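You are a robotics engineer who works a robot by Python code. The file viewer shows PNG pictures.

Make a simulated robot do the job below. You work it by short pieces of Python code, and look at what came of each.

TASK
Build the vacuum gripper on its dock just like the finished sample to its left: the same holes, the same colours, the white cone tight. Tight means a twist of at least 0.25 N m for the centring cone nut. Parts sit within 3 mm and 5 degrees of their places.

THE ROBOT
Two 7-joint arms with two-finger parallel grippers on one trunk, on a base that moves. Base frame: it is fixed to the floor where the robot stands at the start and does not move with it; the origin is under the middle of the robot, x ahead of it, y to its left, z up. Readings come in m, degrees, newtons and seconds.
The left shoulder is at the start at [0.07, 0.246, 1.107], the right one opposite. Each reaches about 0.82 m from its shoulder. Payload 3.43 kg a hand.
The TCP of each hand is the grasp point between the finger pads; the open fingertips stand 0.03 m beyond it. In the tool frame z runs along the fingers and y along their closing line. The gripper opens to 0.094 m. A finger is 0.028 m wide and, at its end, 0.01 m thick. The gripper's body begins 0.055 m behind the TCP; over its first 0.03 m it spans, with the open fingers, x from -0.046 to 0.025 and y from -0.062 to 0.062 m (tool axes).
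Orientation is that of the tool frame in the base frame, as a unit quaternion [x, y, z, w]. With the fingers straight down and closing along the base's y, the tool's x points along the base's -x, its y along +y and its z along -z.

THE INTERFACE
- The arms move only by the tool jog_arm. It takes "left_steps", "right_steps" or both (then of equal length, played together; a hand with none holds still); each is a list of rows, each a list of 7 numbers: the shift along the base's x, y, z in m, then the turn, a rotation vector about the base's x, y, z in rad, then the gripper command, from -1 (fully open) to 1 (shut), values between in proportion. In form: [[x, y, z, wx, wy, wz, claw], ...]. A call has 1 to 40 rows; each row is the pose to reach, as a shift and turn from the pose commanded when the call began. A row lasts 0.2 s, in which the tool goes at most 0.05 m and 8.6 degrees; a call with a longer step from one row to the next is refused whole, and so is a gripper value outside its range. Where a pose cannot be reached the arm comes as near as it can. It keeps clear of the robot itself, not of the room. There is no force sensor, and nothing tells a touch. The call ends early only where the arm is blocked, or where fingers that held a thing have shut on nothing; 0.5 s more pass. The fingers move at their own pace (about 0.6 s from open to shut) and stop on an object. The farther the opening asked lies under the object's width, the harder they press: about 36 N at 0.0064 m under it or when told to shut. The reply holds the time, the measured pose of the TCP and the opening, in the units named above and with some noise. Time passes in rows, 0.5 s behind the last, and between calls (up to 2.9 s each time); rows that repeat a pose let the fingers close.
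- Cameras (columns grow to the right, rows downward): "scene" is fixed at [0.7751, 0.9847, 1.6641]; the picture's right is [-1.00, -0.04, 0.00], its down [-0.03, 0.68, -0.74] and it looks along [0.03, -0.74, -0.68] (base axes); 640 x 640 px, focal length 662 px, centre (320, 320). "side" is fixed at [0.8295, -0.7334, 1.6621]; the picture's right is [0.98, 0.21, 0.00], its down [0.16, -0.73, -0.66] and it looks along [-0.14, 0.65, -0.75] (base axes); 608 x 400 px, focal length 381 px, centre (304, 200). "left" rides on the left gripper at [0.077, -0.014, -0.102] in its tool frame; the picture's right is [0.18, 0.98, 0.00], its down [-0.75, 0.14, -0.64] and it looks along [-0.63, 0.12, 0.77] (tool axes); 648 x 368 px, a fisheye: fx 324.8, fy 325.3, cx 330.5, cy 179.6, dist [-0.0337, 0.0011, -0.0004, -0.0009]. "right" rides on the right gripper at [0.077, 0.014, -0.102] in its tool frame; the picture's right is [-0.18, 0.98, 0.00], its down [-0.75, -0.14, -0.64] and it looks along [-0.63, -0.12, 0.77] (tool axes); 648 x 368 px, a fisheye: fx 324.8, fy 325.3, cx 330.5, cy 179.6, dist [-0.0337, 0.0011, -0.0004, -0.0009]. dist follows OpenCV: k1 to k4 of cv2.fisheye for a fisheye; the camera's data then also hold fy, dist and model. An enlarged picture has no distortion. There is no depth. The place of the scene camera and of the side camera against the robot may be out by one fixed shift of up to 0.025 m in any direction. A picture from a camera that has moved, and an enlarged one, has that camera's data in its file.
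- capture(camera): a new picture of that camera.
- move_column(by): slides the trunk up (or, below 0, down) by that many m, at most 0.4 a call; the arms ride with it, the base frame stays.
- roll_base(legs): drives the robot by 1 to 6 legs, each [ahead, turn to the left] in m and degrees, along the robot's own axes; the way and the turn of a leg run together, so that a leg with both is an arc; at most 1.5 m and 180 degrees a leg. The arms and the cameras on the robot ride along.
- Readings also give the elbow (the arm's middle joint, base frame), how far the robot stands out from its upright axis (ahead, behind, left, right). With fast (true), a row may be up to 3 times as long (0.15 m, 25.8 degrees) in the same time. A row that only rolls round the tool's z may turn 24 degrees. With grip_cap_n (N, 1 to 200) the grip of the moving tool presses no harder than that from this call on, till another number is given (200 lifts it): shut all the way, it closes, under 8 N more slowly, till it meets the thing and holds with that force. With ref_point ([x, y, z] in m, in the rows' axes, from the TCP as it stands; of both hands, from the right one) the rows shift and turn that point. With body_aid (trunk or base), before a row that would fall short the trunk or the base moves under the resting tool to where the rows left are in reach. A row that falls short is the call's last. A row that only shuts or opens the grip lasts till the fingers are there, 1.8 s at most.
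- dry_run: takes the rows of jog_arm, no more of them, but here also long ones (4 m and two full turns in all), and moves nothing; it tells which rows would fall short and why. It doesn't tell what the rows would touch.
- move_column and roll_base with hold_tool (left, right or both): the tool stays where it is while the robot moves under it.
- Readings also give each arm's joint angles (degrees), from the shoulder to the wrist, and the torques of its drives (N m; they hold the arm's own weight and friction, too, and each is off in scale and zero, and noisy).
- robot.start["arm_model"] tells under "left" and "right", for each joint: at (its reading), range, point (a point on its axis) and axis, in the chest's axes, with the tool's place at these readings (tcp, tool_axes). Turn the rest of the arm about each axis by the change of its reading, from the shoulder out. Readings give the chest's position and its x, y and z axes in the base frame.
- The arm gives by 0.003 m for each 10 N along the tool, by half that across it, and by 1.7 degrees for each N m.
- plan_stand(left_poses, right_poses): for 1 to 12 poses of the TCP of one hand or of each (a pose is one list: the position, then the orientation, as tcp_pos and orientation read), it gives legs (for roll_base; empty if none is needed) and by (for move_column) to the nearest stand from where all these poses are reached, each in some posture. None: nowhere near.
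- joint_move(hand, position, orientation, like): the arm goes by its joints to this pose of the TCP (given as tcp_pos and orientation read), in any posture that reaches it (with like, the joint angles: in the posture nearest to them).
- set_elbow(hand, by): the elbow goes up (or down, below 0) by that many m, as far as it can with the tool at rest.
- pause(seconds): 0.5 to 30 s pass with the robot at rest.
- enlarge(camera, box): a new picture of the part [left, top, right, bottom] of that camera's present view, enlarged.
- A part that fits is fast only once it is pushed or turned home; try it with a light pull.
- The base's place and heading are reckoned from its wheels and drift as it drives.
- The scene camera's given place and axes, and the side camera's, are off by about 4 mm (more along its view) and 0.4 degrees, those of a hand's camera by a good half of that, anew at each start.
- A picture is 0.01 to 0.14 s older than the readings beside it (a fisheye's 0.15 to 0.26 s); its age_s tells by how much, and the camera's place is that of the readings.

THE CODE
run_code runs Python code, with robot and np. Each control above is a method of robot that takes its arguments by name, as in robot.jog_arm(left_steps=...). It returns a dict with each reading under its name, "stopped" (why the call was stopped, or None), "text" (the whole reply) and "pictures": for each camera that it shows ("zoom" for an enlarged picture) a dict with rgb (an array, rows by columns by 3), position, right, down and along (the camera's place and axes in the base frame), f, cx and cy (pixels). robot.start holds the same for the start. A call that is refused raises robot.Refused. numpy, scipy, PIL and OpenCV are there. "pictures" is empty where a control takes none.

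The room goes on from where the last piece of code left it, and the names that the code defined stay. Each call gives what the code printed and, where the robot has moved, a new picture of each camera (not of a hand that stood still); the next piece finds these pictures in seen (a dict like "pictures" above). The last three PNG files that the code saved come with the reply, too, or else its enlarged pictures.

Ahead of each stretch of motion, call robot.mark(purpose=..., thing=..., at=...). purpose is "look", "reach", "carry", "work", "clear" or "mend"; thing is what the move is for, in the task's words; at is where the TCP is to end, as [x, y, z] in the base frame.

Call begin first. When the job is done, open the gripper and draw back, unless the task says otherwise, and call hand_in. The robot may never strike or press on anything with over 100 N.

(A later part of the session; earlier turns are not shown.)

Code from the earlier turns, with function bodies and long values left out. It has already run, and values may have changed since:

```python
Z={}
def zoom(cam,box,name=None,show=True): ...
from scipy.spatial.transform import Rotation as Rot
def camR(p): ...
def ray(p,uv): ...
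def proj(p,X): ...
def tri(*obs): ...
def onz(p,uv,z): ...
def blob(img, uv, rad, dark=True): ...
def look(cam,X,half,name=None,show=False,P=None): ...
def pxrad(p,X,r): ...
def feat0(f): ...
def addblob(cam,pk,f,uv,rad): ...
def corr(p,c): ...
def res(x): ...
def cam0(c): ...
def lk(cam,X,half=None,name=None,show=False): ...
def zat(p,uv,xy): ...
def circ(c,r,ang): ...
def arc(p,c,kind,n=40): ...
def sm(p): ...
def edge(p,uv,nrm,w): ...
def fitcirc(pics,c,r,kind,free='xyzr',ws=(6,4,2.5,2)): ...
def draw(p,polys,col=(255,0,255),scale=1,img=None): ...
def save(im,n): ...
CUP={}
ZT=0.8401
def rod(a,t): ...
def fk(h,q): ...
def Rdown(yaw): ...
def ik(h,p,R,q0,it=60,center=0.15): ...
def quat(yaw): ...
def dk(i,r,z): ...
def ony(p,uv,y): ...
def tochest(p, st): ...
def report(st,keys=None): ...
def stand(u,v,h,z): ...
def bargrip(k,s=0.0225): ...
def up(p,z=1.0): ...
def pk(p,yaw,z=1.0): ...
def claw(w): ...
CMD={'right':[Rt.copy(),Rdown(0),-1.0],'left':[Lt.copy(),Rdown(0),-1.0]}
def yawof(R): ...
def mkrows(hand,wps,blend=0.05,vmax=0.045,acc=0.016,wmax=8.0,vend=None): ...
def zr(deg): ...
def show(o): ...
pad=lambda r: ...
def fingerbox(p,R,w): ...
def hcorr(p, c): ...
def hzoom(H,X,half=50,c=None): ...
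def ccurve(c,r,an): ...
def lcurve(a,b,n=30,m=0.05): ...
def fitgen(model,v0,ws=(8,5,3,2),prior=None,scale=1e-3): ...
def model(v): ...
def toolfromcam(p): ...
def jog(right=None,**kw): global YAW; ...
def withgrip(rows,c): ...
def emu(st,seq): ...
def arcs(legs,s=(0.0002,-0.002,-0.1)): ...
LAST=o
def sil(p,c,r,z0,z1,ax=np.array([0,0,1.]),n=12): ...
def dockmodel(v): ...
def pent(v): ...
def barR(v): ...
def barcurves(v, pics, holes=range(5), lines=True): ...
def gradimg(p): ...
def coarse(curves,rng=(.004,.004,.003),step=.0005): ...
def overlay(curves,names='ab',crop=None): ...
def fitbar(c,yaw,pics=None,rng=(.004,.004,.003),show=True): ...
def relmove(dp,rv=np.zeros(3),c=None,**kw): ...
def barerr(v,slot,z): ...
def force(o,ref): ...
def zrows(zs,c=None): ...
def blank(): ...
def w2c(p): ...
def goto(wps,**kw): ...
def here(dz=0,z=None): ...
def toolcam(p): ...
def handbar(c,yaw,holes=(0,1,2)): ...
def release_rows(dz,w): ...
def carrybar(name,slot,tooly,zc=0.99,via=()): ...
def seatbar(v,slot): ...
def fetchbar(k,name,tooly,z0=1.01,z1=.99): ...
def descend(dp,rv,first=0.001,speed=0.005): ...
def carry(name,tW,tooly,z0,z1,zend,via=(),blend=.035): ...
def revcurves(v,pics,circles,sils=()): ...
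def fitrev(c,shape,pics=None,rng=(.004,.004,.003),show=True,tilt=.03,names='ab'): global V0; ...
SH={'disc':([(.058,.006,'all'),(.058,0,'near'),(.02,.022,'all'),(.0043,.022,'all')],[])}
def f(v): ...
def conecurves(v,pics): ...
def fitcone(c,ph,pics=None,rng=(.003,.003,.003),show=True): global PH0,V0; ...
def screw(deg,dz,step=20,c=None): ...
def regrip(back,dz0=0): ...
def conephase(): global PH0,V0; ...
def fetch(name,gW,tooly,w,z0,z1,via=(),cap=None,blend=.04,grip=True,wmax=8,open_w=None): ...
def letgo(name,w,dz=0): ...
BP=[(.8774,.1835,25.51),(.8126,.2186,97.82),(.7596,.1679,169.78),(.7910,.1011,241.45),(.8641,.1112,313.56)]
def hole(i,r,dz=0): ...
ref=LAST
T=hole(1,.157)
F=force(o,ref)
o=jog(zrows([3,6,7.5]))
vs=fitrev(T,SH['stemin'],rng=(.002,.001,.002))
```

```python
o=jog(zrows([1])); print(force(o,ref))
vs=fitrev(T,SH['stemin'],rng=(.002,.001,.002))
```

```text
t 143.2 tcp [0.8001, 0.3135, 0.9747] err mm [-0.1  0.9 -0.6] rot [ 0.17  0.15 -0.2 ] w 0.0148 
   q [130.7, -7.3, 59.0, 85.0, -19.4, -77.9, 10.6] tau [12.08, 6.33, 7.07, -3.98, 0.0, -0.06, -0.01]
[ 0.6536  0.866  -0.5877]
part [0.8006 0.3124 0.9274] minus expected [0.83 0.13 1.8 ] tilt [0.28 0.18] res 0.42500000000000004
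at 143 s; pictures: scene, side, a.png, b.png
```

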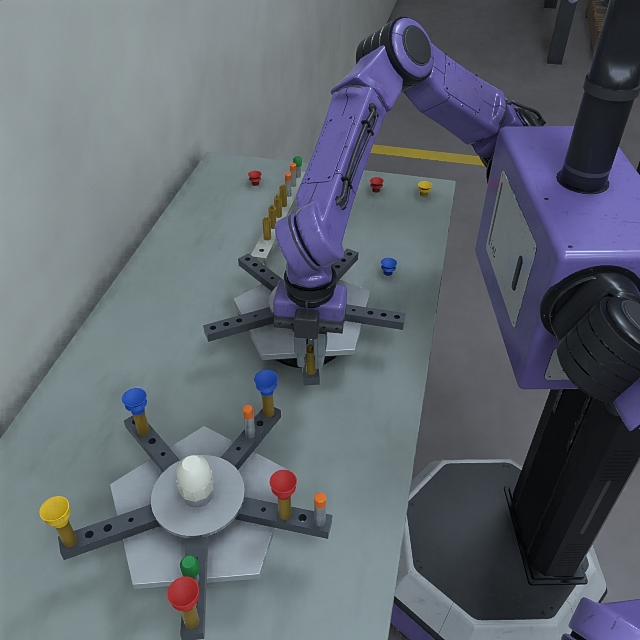

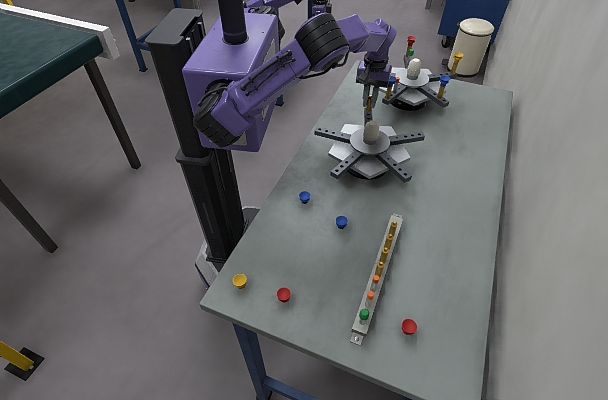

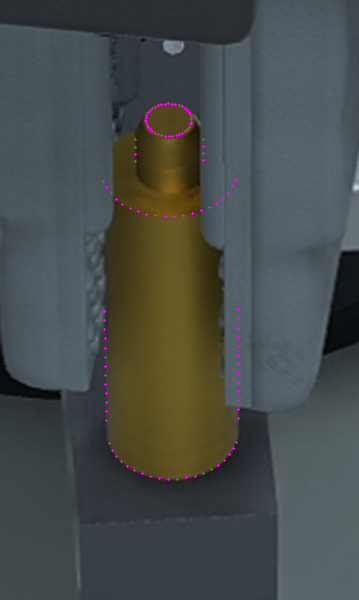

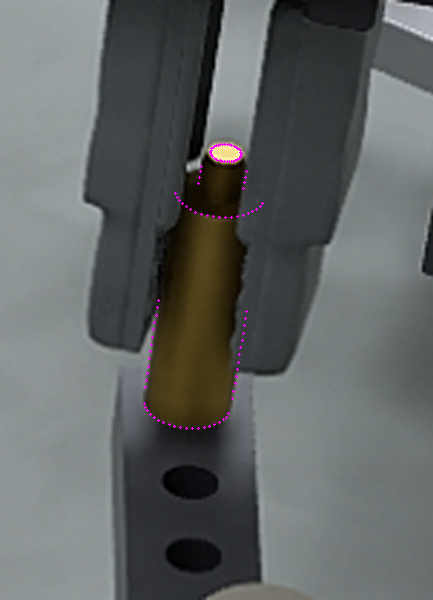

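```python
robot.mark(purpose='work',thing='first brass stem',at=here(-.002).tolist())
o=jog(zrows([5,11,15.5]))
vs=fitrev(T+[.0008,0,.017],SH['stem'],rng=(.002,.002,.002),show=False)
hv,e=fitcirc(fitrev.pics,T+[.001,0,0],.00525,'all',free='xyz',ws=(4,3,2)); print('hole',hv,e)
hv2,e=fitcirc(fitrev.pics[1:],hole(1,.135)+[.001,0,0],.00525,'all',free='xy',ws=(4,3,2)); print('hole2',hv2,e)
T=hv[:3].copy()
def probe(T,shape,dz):
    global V0
    V0=T+[0,0,dz]; pics=[lk(k,T+[0,0,.02]) for k in('scene','side')]
    v=np.r_[V0,0,0]; v[:3]+=coarse(revcurves(v,pics,*shape),(.0015,.001,.0025))
    v,e=fitgen(lambda y:revcurves(y,pics,*shape),v,ws=(3,2,2),prior=np.array([.01,.01,.01,.03,.03]))
    print('   cmd z %.4f part-T'%CMD['right'][0][2],((v[:3]-T)*1000).round(2),'cmd-part %.2f'%((CMD['right'][0][2]-v[2])*1000),'tilt',np.degrees(v[3:]).round(2),'F',force(LAST,ref).round(1))
    probe.last=(v,pics,shape)
    return v
ref=LAST
o=jog(descend(T+[0,0,.002]-vs[:3],np.zeros(3),first=.001,speed=.006),quiet=True); probe(T,SH['stemin'],.0025)
for k in range(3):
    o=jog(zrows([-1]),quiet=True); probe(T,SH['stemin'],.0015)
overlay(revcurves(probe.last[0],probe.last[1],*probe.last[2]))
```

```text
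t 144.4 tcp [0.7993, 0.3117, 0.9914] err mm [-0.9 -0.9  0.6] rot [ 0.17  0.15 -0.2 ] w 0.0148 
   q [131.1, -6.5, 60.6, 84.2, -18.5, -80.8, 11.7] tau [12.95, 5.37, 7.78, -4.45, 0.1, -0.13, 0.02]
part [0.8007 0.3125 0.9428] minus expected [0.12 0.29 0.22] tilt [0.25 0.24] res 0.45
hole [0.8008 0.3123 0.9258 0.0053] 0.34
hole2 [0.8036 0.2905 0.9257 0.0053] 0.34
   cmd z 0.9758 part-T [0.33 0.27 3.27] cmd-part 46.75 tilt [0.39 0.22] F [-1.9 -1.3  3.1]
   cmd z 0.9748 part-T [ 0.39 -0.18  1.41] cmd-part 47.61 tilt [0.26 0.18] F [-0.9 -0.1  1.4]
   cmd z 0.9738 part-T [0.37 0.06 1.38] cmd-part 46.65 tilt [0.27 0.2 ] F [-1.4 -1.2  2.2]
   cmd z 0.9728 part-T [0.3  0.26 0.4 ] cmd-part 46.62 tilt [0.25 0.41] F [-1.6 -1.5  2.7]
at 147 s; pictures: scene, side, a.png, b.png
```

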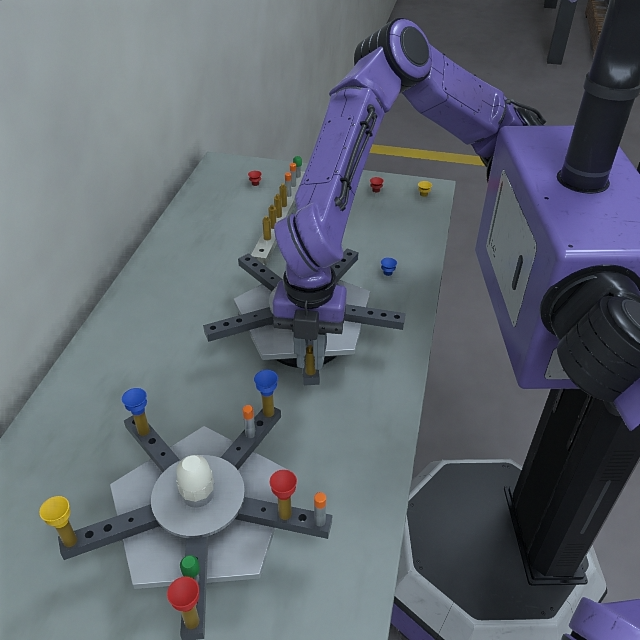

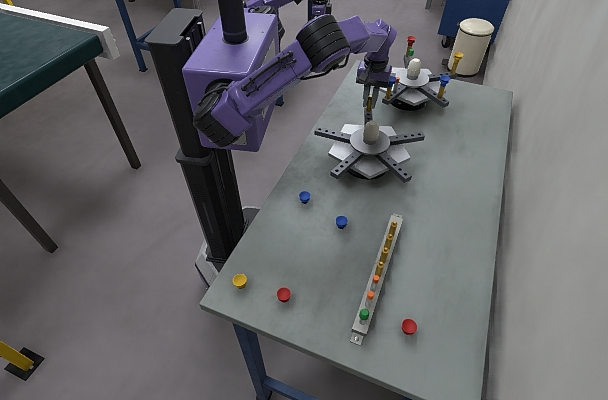

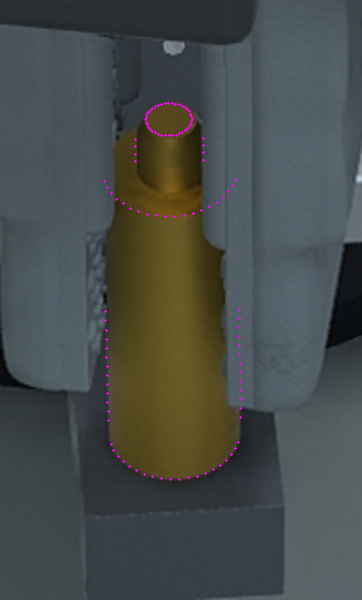

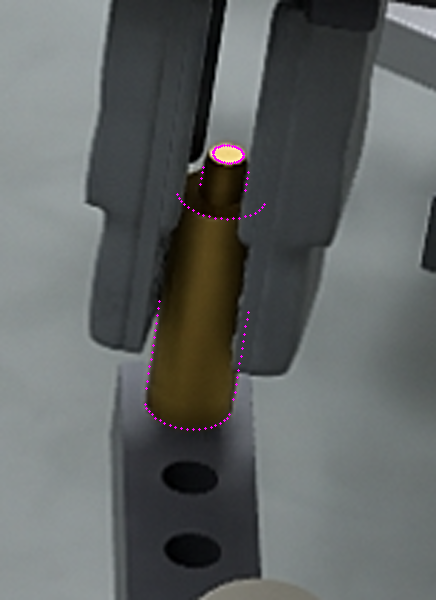

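```python
o=jog(zrows([-3,-7,-10])); probe(T,SH['stemin'],0)
o=jog(zrows([5,10,12.5])); probe(T,SH['stemin'],.001)
overlay(revcurves(probe.last[0],probe.last[1],*probe.last[2]))
```

```text
t 148.1 tcp [0.7999, 0.313, 0.9747] err mm [-0.5  0.6 11.9] rot [ 0.48 -0.18 -0.28] w 0.0148 
   q [129.8, -7.2, 59.2, 84.9, -20.6, -77.5, 10.9] tau [5.32, 0.73, 0.46, -0.08, 0.17, -0.18, 0.02]
   cmd z 0.9628 part-T [ 0.34  0.32 -0.21] cmd-part 37.23 tilt [ 0.47 -0.09] F [-2.   0.2 23.6]
t 149.4 tcp [0.7996, 0.3129, 0.9752] err mm [-0.8  0.5 -0.1] rot [ 0.33  0.15 -0.2 ] w 0.0148 
   q [130.2, -7.0, 59.3, 85.1, -19.9, -78.0, 10.8] tau [12.9, 6.66, 6.79, -4.13, -0.12, -0.42, -0.01]
   cmd z 0.9753 part-T [ 0.26 -0.22  1.58] cmd-part 47.94 tilt [0.39 0.3 ] F [-0.6  2.   0.5]
at 149 s; pictures: scene, side, a.png, b.png
```

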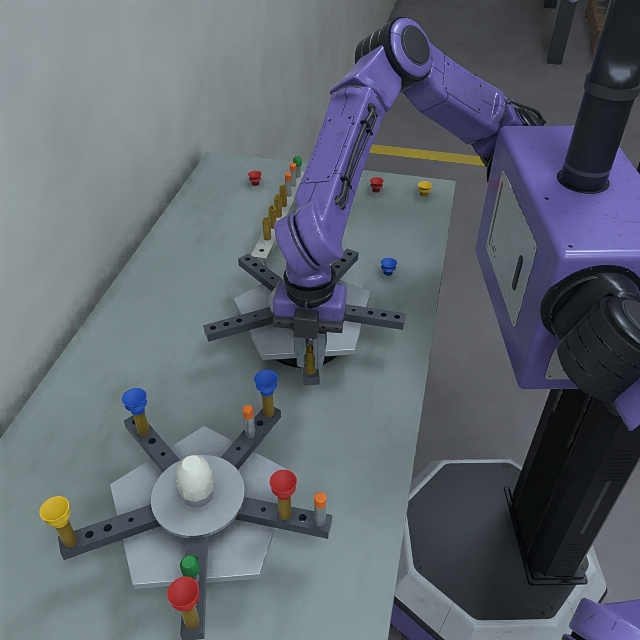

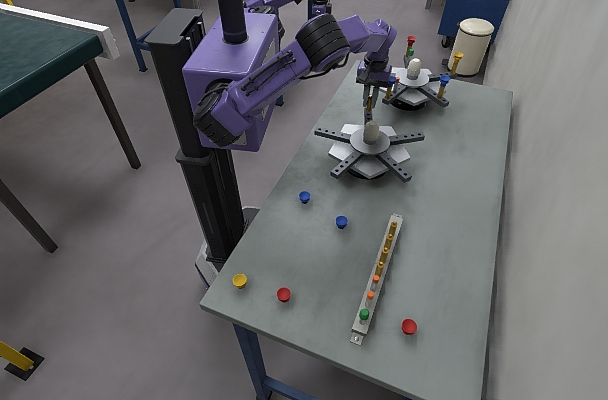

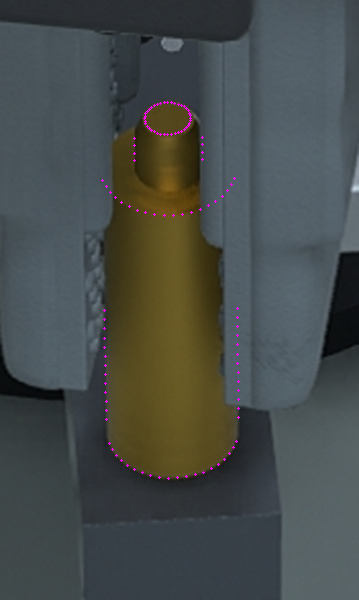

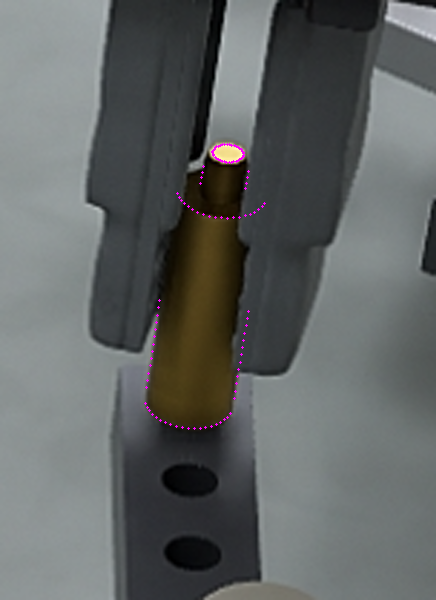

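```python
o=jog(zrows([6,12,15,11,5,-1,-5,-8])); v=probe(T,SH['stemin'],0); assert v[2]-T[2]<.0008
letgo('first brass stem',.046,dz=.005)
o=fetch('first red cup',np.r_[CUP['r2'][:2],.8735]+[0,-.0007,0],70,.048,1.04,1.02,via=[(w2c([.87,.15,1.05]),80,None)],blend=[.02,.05,.05],grip=False,wmax=8.4)
STEM={1:fitrev(T,SH['stemin'],rng=(.002,.002,.001))}
zoom('right',[250,40,410,200],'c')
```

```text
t 151.5 tcp [0.8001, 0.3153, 0.9832] err mm [-0.3  2.9 15.9] rot [ 0.87 -0.44 -0.2 ] w 0.0149 
   q [131.0, -7.1, 59.3, 84.5, -19.4, -78.0, 10.5] tau [0.75, -1.15, -4.75, 2.48, 0.02, -1.01, 0.0]
   cmd z 0.9673 part-T [0.49 0.13 3.03] cmd-part 38.49 tilt [2.09 0.33] F [-3.2  4.9 35.4]
Traceback (most recent call last):
  File "code60", line 2, in <module>
    o=jog(zrows([6,12,15,11,5,-1,-5,-8])); v=probe(T,SH['stemin'],0); assert v[2]-T[2]<.0008
                                                                             ^^^^^^^^^^^^^^^
AssertionError
at 152 s; pictures: scene, right, side, 304_zoom.png, 305_zoom.png
```

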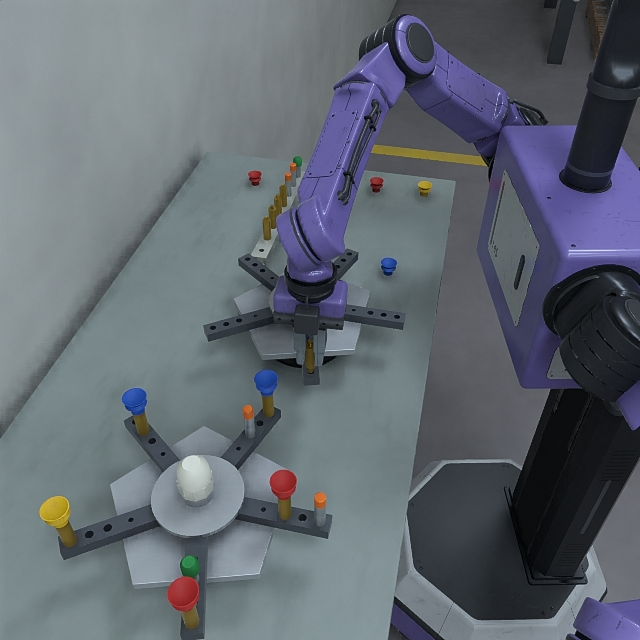

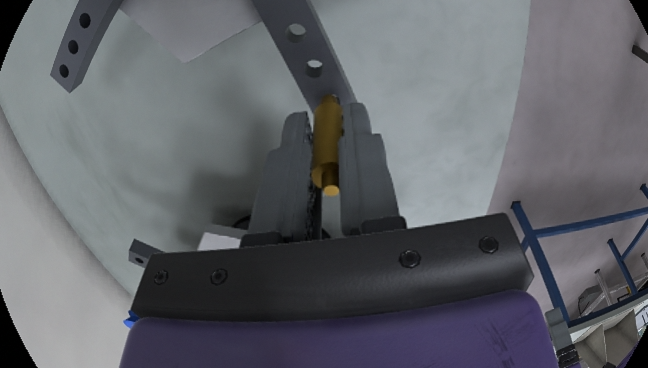

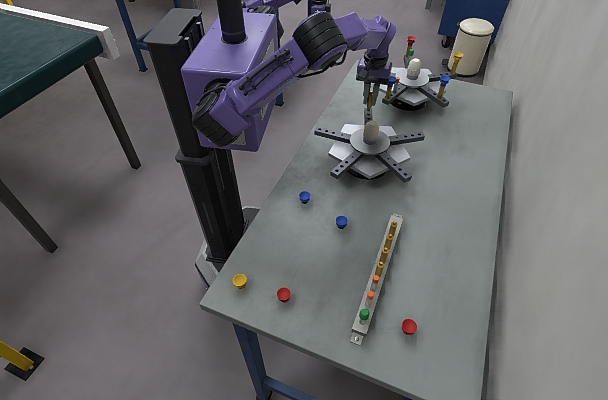

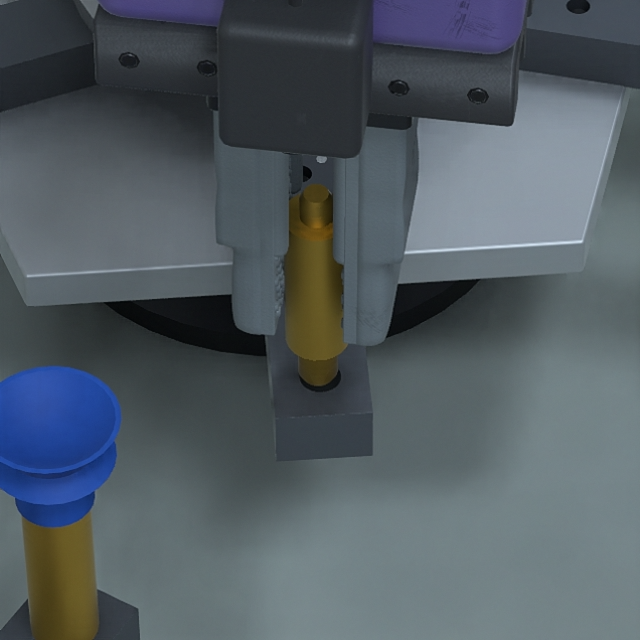

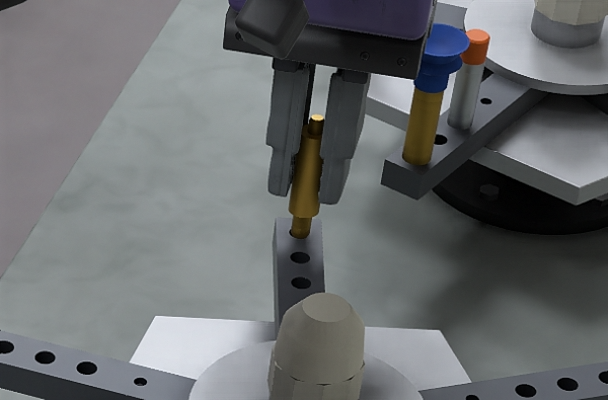

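```python
pics=probe.last[1]
top,e=tri((pics[0],(315,192)),(pics[1],(317,118))); print(top,e,top-T)
base=fitcirc(pics,T+[0,0,.0115],.008,'near',free='xyz',ws=(8,5,3,2)); print(base,base[0][:3]-T)
ax=top-base[0][:3]; print(np.linalg.norm(ax),np.degrees([-ax[1]/ax[2],ax[0]/ax[2]]))
V0=base[0][:3]; v=np.r_[V0,-ax[1]/ax[2],ax[0]/ax[2]]
v,e=fitgen(lambda y:revcurves(y,pics,*SH['stem']),v,ws=(3,2,2)); print((v[:3]-T)*1000,np.degrees(v[3:])); overlay(revcurves(v,pics,*SH['stem'])); vj=v
zoom('right',[250,50,410,210],'c')
```

```text
[0.8013 0.3154 0.9928] [0.24, 0.24] [0.0006 0.0032 0.067 ]
(array([0.8014, 0.3125, 0.9401, 0.008 ]), 0.17) [0.0006 0.0002 0.0144]
0.05274243177608557 [-3.1971 -0.0749]
[ 0.6224 -0.3005 14.243 ] [-4.242  -0.1304]
at 152 s; pictures: a.png, b.png, c.png
```

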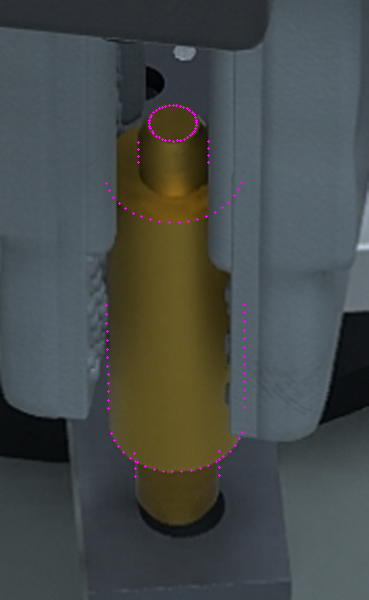

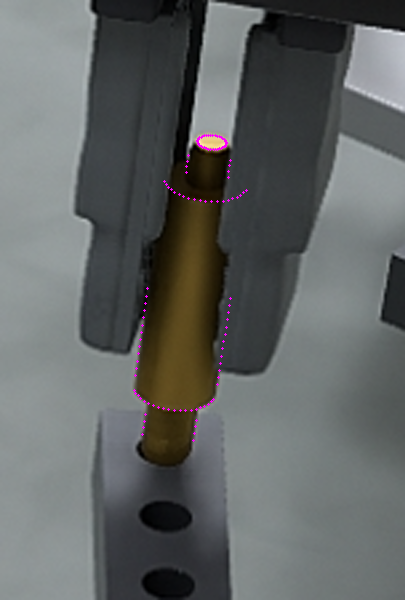

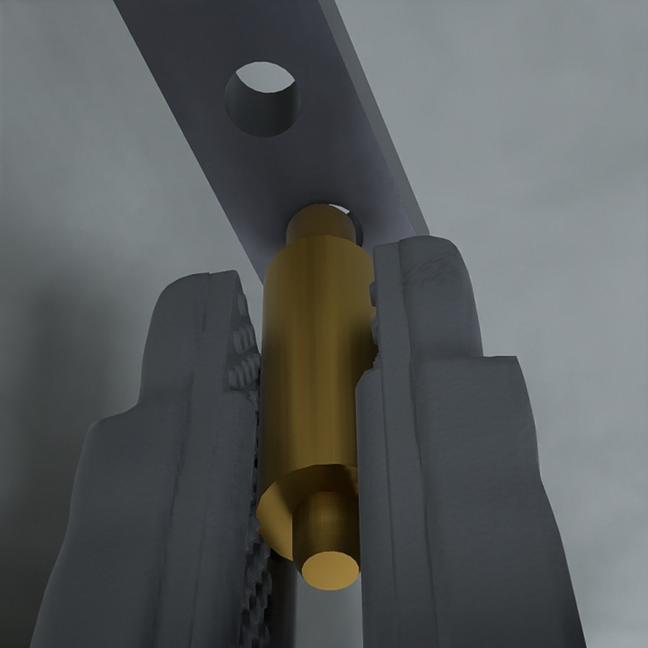

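```python
robot.mark(purpose='mend',thing='first brass stem',at=here(z=.969).tolist())
o=jog(zrows([7,14,18.5]))
def fitrev2(c,shape,tilt0=(0,0),pics=None,rng=(.003,.004,.003),show=True):
    global V0
    V0=np.array(c,float)
    pics=pics or [lk(k,V0+[0,0,.01]) for k in('scene','side')]
    v=np.r_[c,tilt0]; v[:3]+=coarse(revcurves(v,pics,*shape),rng)
    v,e=fitgen(lambda y:revcurves(y,pics,*shape),v,ws=(5,3,2,2),prior=np.array([.01,.01,.01,.1,.1]))
    print('part',v[:3].round(4),'minus expected',((v[:3]-c)*1000).round(2),'tilt',np.degrees(v[3:]).round(2),'res',np.median([x[1] for x in e if x[0]]))
    if show: overlay(revcurves(v,pics,*shape))
    fitrev.pics=pics
    return v
vs=fitrev2(T+[0,-.002,.017],SH['stem'],(np.radians(-4.7),0))
hv,e=fitcirc(fitrev.pics,T,.00525,'all',free='xy',ws=(3,2)); print('hole',hv,e,T)
hv2,e=fitcirc(fitrev.pics[1:],hv2[:3],.00525,'all',free='xy',ws=(4,3,2)); print('hole2',hv2,e)
```

```text
t 152.8 tcp [0.7994, 0.3115, 0.9856] err mm [-1.  -0.9 -0.2] rot [ 0.25  0.07 -0.12] w 0.0149 
   q [130.8, -6.5, 60.3, 84.7, -19.1, -80.1, 11.5] tau [12.95, 6.29, 7.7, -4.03, 0.01, -0.04, 0.0]
part [0.8007 0.3087 0.9426] minus expected [-0.11 -1.56 -0.21] tilt [-5.1  0.7] res 0.57
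hole [0.8008 0.3123 0.9258 0.0053] 0.39 [0.8008 0.3123 0.9258]
hole2 [0.8036 0.2905 0.9257 0.0053] 0.31
at 153 s; pictures: scene, side, a.png, b.png
```

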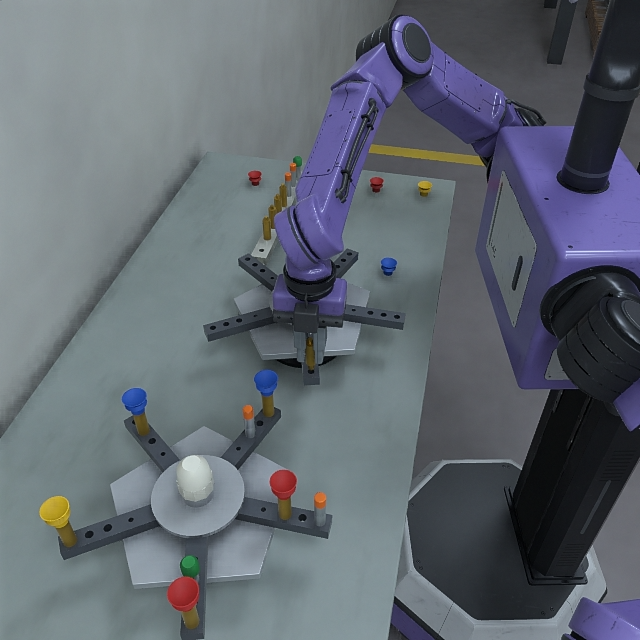

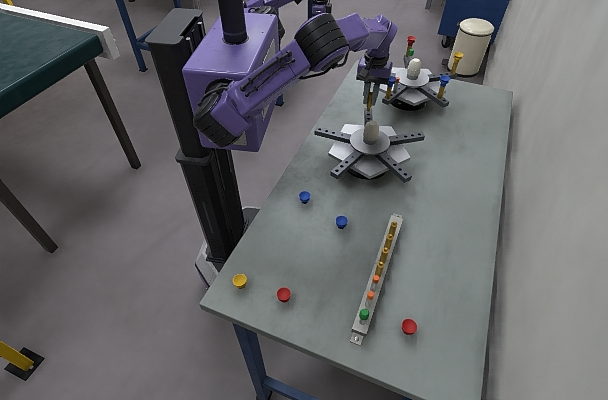

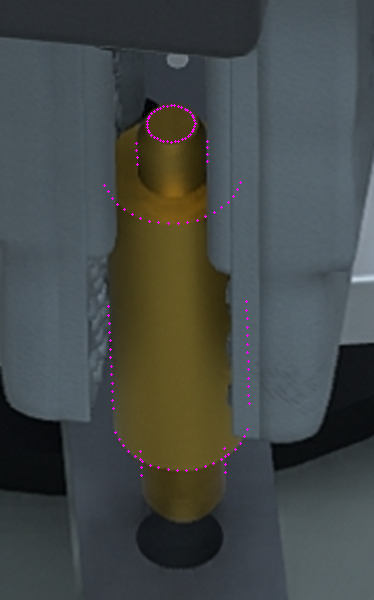

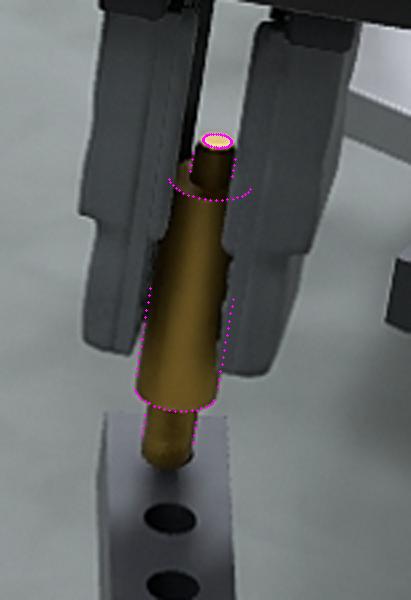

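```python
rv=np.array([-vs[3],-vs[4],0]); arm=np.array([0,.0037,.0432])
dp=T+[0,0,.0165]-vs[:3]+Rot.from_rotvec(rv).apply(arm)-arm
o=jog(relmove(dp,rv,acc=.008))
vs=fitrev2(T+[0,0,.0165],SH['stem'],show=False)
def insert(v,T,depth,stage=.0045,tol=.003):
    """v: measured pose of the part's base; depth: height of the base over its seat at first touch"""
    global ref
    ref=LAST
    tip=v[:3]-Rot.from_rotvec([v[3],v[4],0]).apply([0,0,1])*(.014 if depth>.01 else 0)
    dp=np.r_[(T-tip)[:2],T[2]+depth-stage-v[2]]; assert np.linalg.norm(dp[:2])<tol and np.abs(v[3:]).max()<np.radians(1.5),(dp,v)
    o=jog(descend(dp,np.zeros(3),first=.001,speed=.004),quiet=True); F=force(o,ref); ez=o['right_tcp_pos'][2]-CMD['right'][0][2]
    print('stage 1: F',F.round(1),'ez %.1f'%(ez*1000))
    return F[2]<7 and ez<.003
if insert(vs,T,.014):
    o=jog(zrows([-4,-8,-11,-14])); v=probe(T,SH['stemin'],0); overlay(revcurves(probe.last[0],probe.last[1],*probe.last[2]))
```

```text
t 153.9 tcp [0.7994, 0.3125, 0.9868] err mm [-0.5  0.4  1.1] rot [-0.11 -0.17 -0.05] w 0.0149 
   q [131.1, -3.3, 60.8, 88.7, -22.8, -73.3, 10.0] tau [11.99, 5.3, 7.69, -4.18, -0.04, 0.16, -0.02]
part [0.8008 0.3124 0.9431] minus expected [0.05 0.14 0.87] tilt [-0.47 -0.28] res 0.54
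stage 1: F [-0.9  0.5  0.7] ez 0.9
t 156.1 tcp [0.7984, 0.3131, 0.9686] err mm [-1.4  1.   4.8] rot [-0.1  -0.17 -0.13] w 0.0149 
   q [129.9, -4.0, 59.4, 89.4, -24.7, -70.4, 9.5] tau [9.01, 2.5, 4.71, -2.43, 0.05, 0.17, 0.0]
   cmd z 0.9638 part-T [-0.19  0.28 -0.15] cmd-part 38.17 tilt [-0.23 -0.47] F [-0.8 -1.  10.3]
at 156 s; pictures: scene, right, side, a.png, b.png
```

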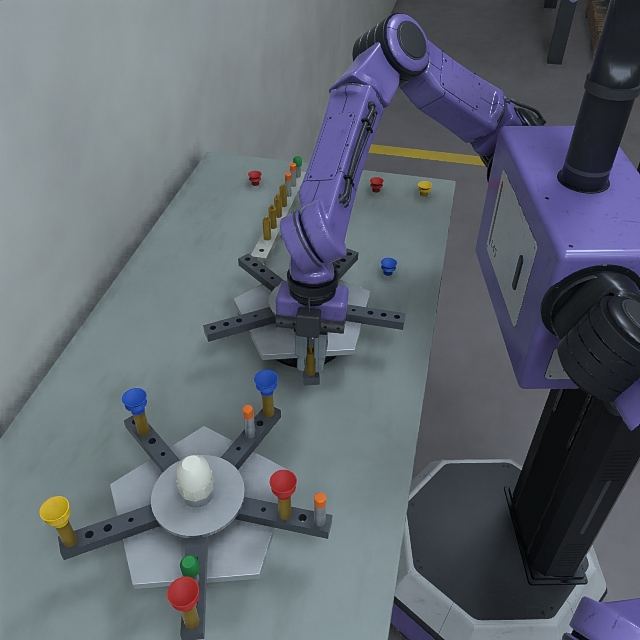

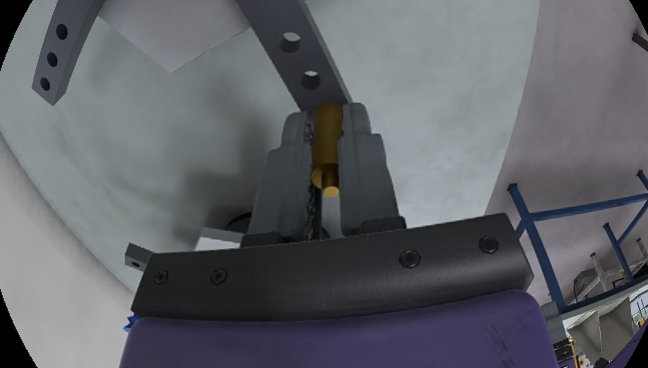

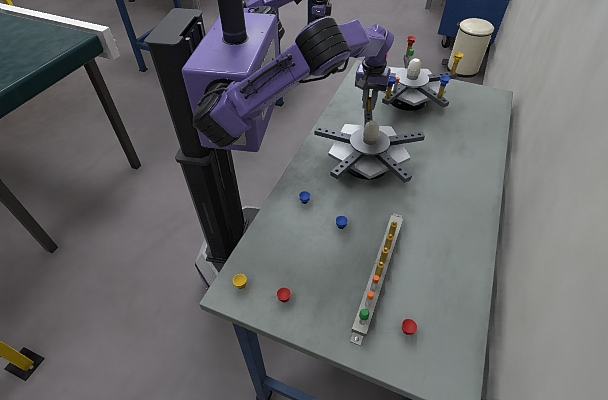

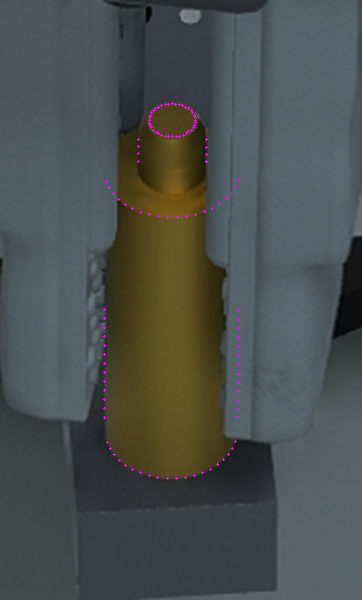

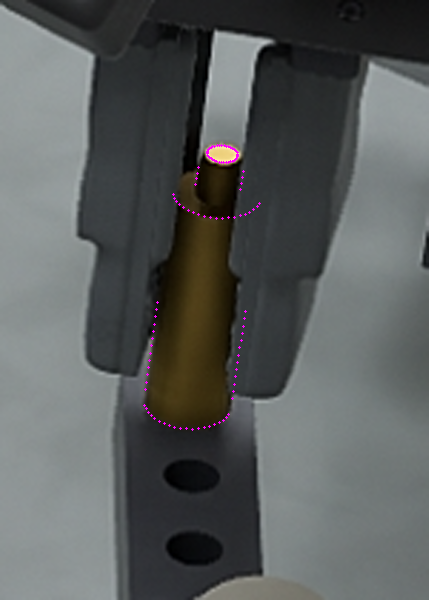

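```python
letgo('first brass stem',.046,dz=.004)
SH['cup']=([(.016,.026,'all'),(.0144,.014,(-60,60)),(.009,0,'near')],[(.009,.001,.004)])
print(fitrev(np.r_[CUP['r2'][:2],ZT],SH['cup'],[Z['cupsr2'],Z['cupdr2']],show=False))
o=fetch('first red cup',np.r_[CUP['r2'][:2],.8775]+[0,-.0007,0],70,.048,1.045,.99,via=[(w2c([.88,.15,1.045]),80,None)],blend=[.02,.05,.05],wmax=8.4)
STEM={1:fitrev(T,SH['stemin'],rng=(.002,.002,.001))}
zoom('right',[250,40,410,200],'c')
```

```text
part [ 0.9653 -0.3555  0.8401] minus expected [ 0.08 -0.11 -0.  ] tilt [-0.19 -0.15] res 0.155
[ 0.9653 -0.3555  0.8401 -0.0032 -0.0026]
t 162.3 tcp [0.9635, -0.3557, 0.879] err mm [-0.6 -0.2  1.7] rot [0.06 0.32 0.36] w 0.0301 
   q [114.0, 58.0, 38.6, 56.6, -36.1, -86.8, -52.7] tau [12.96, -5.56, 8.1, -2.93, 0.08, -0.08, 0.01]
part [0.8005 0.3124 0.9257] minus expected [-0.24  0.17 -0.11] tilt [-0.19 -0.17] res 0.135
at 162 s; pictures: scene, right, side, a.png, b.png, c.png
```

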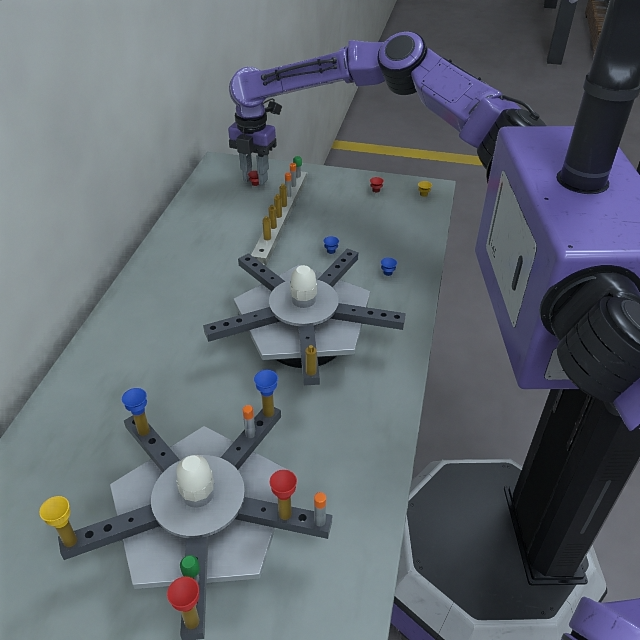

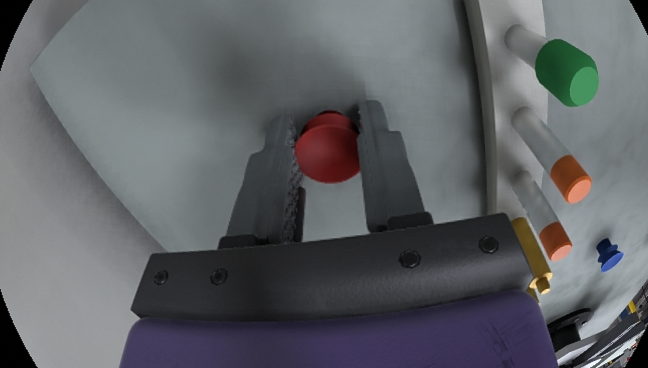

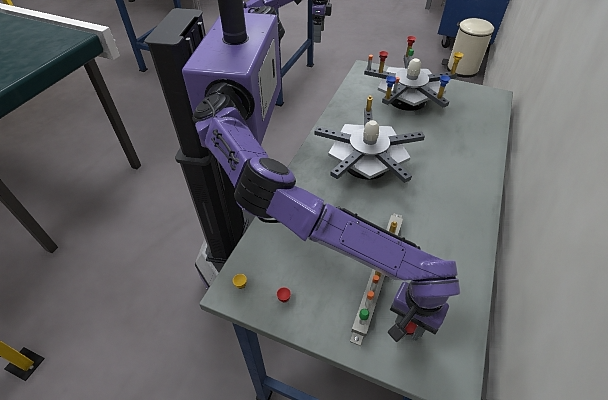

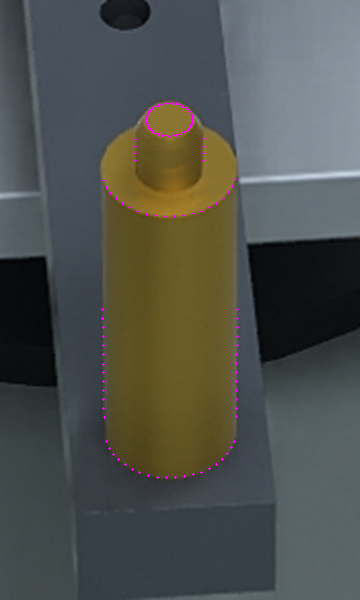

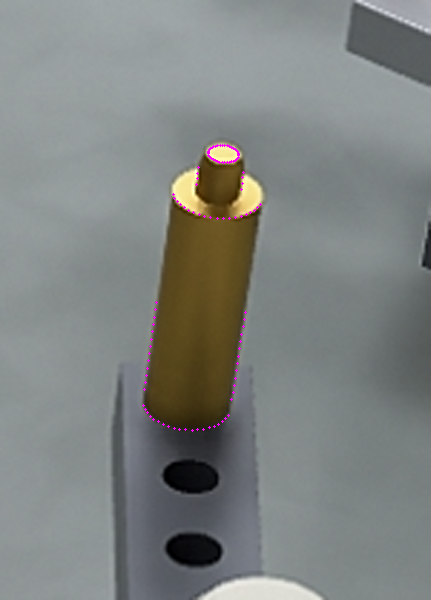

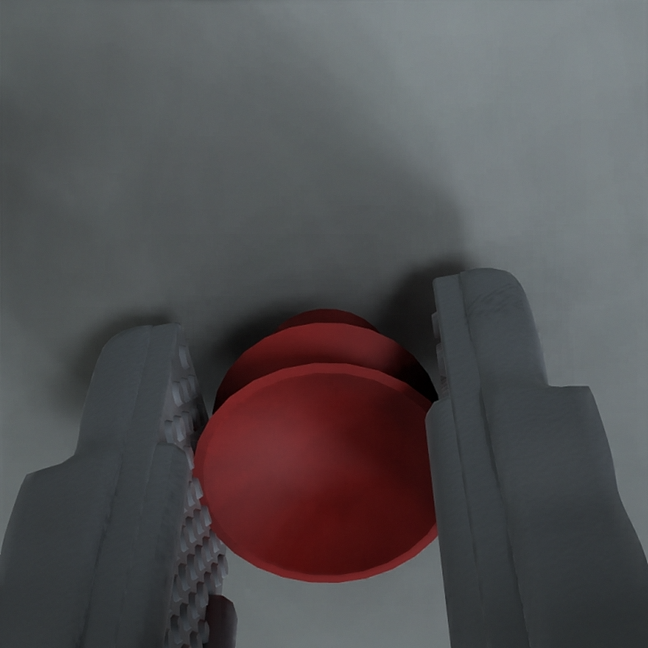

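```python
def stemseat(v): return v[:3]+Rot.from_rotvec([v[3],v[4],0]).apply([0,0,.05])-[0,0,.005]
TC=stemseat(STEM[1])
carry('first red cup',TC+[0,0,.012+.0385],85,1.0,1.055,1.009,via=[(w2c([.875,.08,1.055]),80,None)],blend=[.05,.05,.025])
vc=fitrev2(TC+[0,0,.012],SH['cup'])
```

```text
t 167.4 tcp [0.8009, 0.3153, 1.0212] err mm [-0.2  1.7  0.2] rot [ 0.01  0.32 -0.12] w 0.0294 
   q [134.1, -7.0, 61.0, 81.5, -13.2, -85.1, 10.8] tau [12.43, 6.53, 6.66, -4.29, 0.0, -0.06, -0.01]
part [0.8022 0.3148 0.9825] minus expected [ 1.77  2.18 -0.16] tilt [-0.17 -0.03] res 0.255
at 167 s; pictures: scene, right, side, a.png, b.png
```

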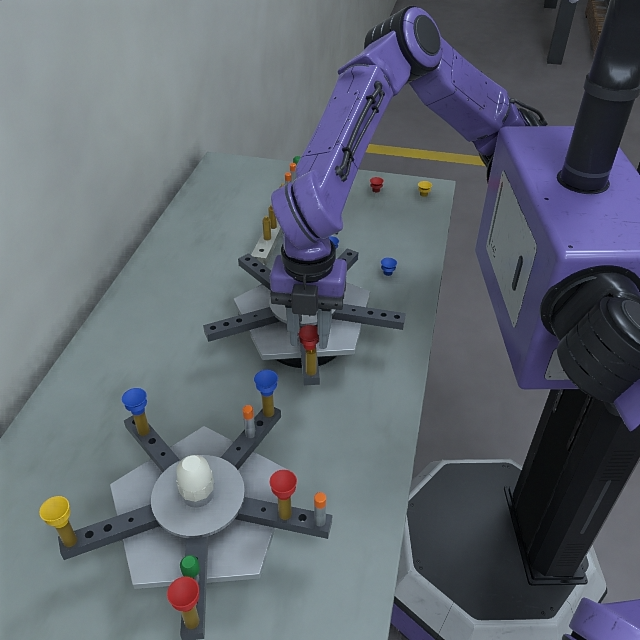

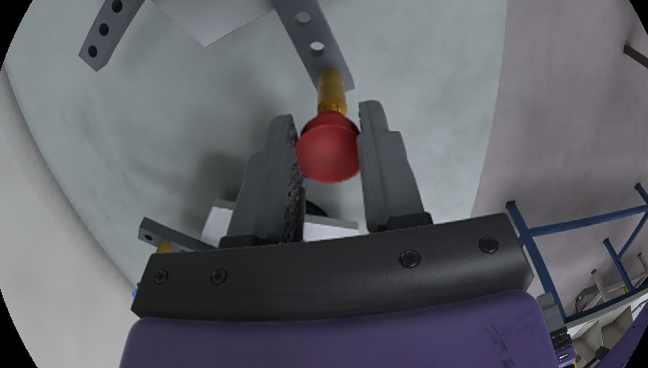

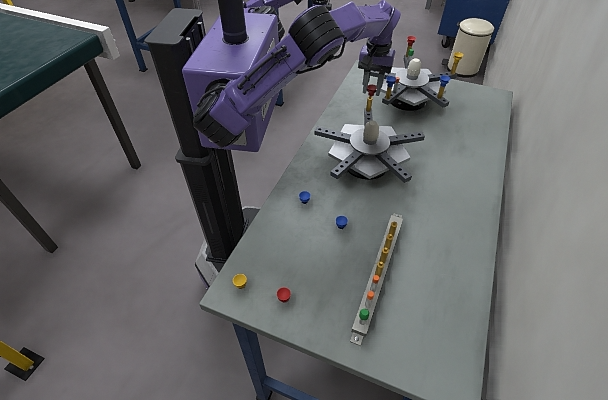

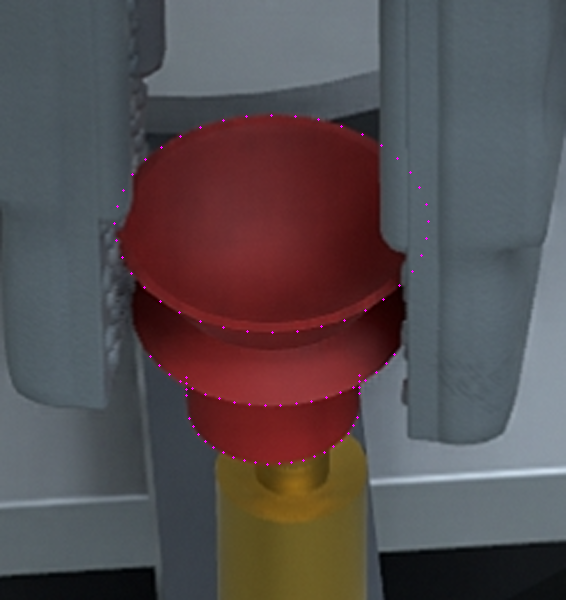

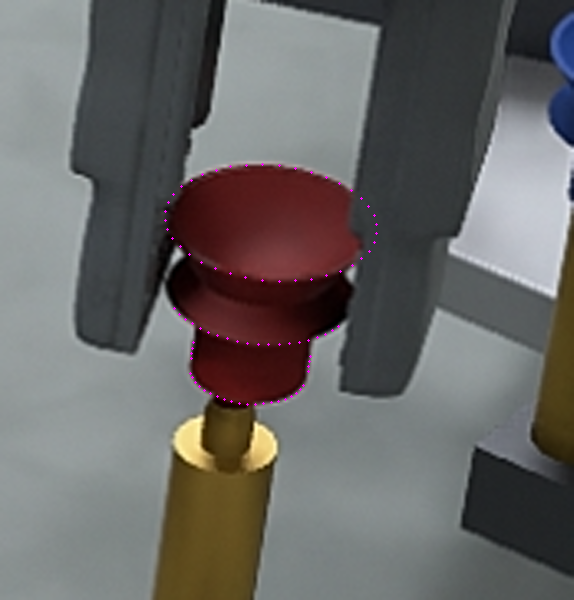

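```python
def descend(dp,rv,first=0.001,speed=0.005):
    c=CMD['right'][2]; n=int(np.ceil((-dp[2]-first)/speed))
    return np.array([[dp[0],dp[1],z,*rv,c] for z in np.linspace(-first,dp[2],n+1)])
ok=insert(vc,TC,.008,stage=.004,tol=.004); v=probe(TC,SH['cup'],.005)
if ok:
    robot.mark(purpose='work',thing='first red cup',at=here(-.004).tolist())
    o=jog(zrows([-2,-4])); v=probe(TC,SH['cup'],.002)
overlay(revcurves(probe.last[0],probe.last[1],*probe.last[2]))
```

```text
stage 1: F [-0.4 -0.9  1.6] ez 0.5
   cmd z 1.0131 part-T [-0.45 -0.46  4.77] cmd-part 37.69 tilt [-0.12 -0.06] F [-0.4 -0.9  1.6]
t 169.3 tcp [0.7988, 0.3119, 1.0112] err mm [-0.5  0.5  2.1] rot [ 0.09  0.24 -0.12] w 0.0294 
   q [133.2, -6.2, 61.1, 83.5, -15.5, -83.3, 11.4] tau [11.03, 5.01, 6.21, -4.06, 0.0, -0.04, 0.01]
   cmd z 1.0091 part-T [-0.39 -1.1   1.11] cmd-part 37.36 tilt [-0.12 -0.11] F [-0.3 -0.5  2.7]
at 169 s; pictures: scene, right, side, a.png, b.png
```

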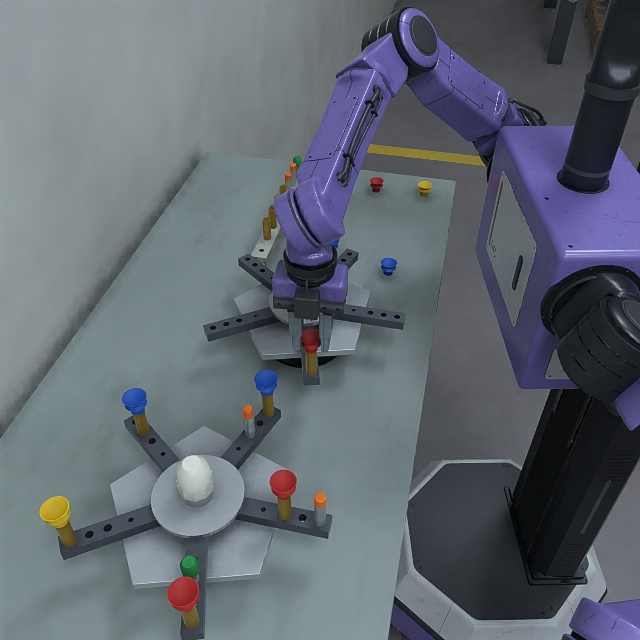

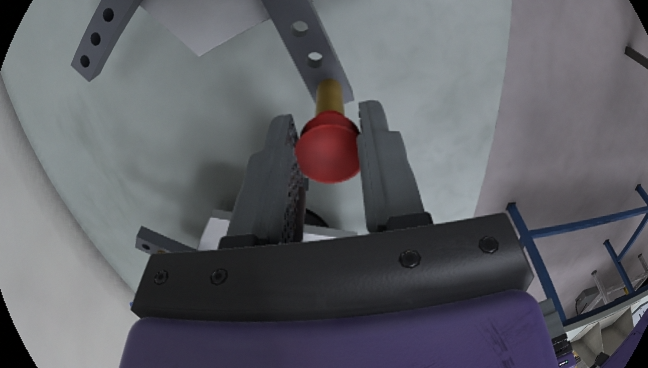

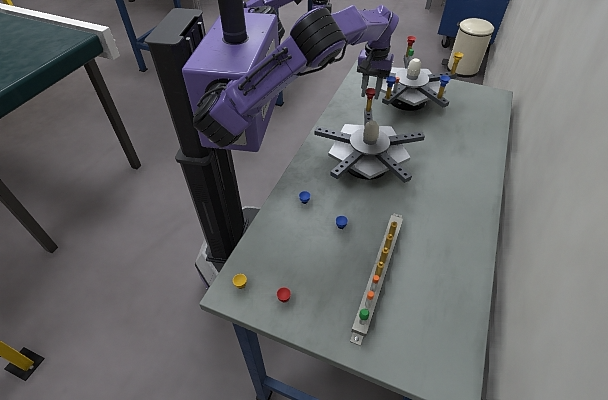

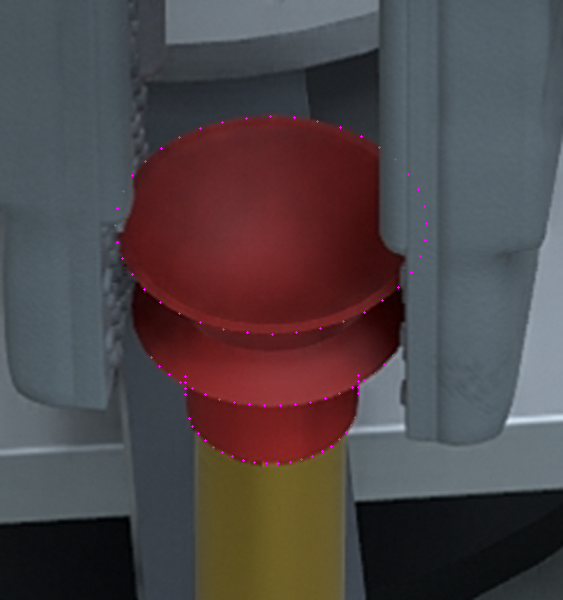

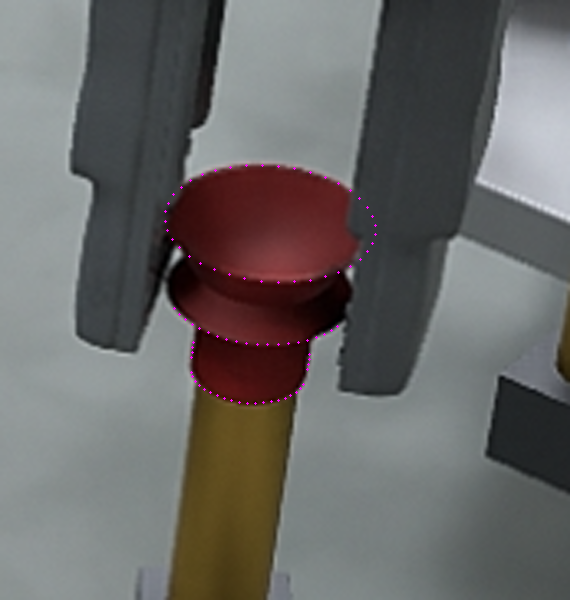

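```python
r=zrows([-2.5,-5,-6.5]); r[:,0]=.0003; r[:,1]=.0008
o=jog(r); v=probe(TC,SH['cup'],0)
SH['stemlow']=([(.008,0,'near')],[(.008,.001,.025)])
fitrev(STEM[1][:3],SH['stemlow'],probe.last[1],rng=(.001,.001,.001),show=False)
o=jog(zrows([4,7,8.8])); v=probe(TC,SH['cup'],.001)
fitrev(STEM[1][:3],SH['stemlow'],probe.last[1],rng=(.001,.001,.003),show=False)
save(probe.last[1][0]['rgb'],'a');save(probe.last[1][1]['rgb'],'b')
```

```text
t 170.2 tcp [0.7991, 0.3124, 1.0088] err mm [-0.5  0.2  6.2] rot [0.01 0.16 0.04] w 0.0294 
   q [133.0, -6.6, 60.9, 83.2, -15.7, -83.1, 11.3] tau [7.64, 2.57, 3.23, -1.78, 0.1, 0.22, 0.0]
   cmd z 1.0026 part-T [-0.12 -0.34 -0.09] cmd-part 32.06 tilt [-0.15 -0.25] F [-1.3 -1.9 14.1]
part [0.8005 0.3123 0.9255] minus expected [-0.08 -0.16 -0.12] tilt [-0.16 -0.38] res 0.125
t 171.3 tcp [0.7991, 0.3113, 1.0114] err mm [-0.5 -0.9 -0. ] rot [ 0.01  0.32 -0.12] w 0.0294 
   q [133.4, -6.3, 61.0, 83.3, -15.2, -83.5, 11.2] tau [12.86, 6.33, 7.14, -4.6, 0.06, -0.3, 0.04]
   cmd z 1.0114 part-T [ 0.04 -0.82  2.25] cmd-part 38.51 tilt [-0.15 -0.06] F [ 0.9  1.2 -2.2]
part [0.8004 0.3119 0.9279] minus expected [-0.09 -0.52  2.19] tilt [-0.01 -0.13] res 0.12
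at 171 s; pictures: scene, side, a.png, b.png
```

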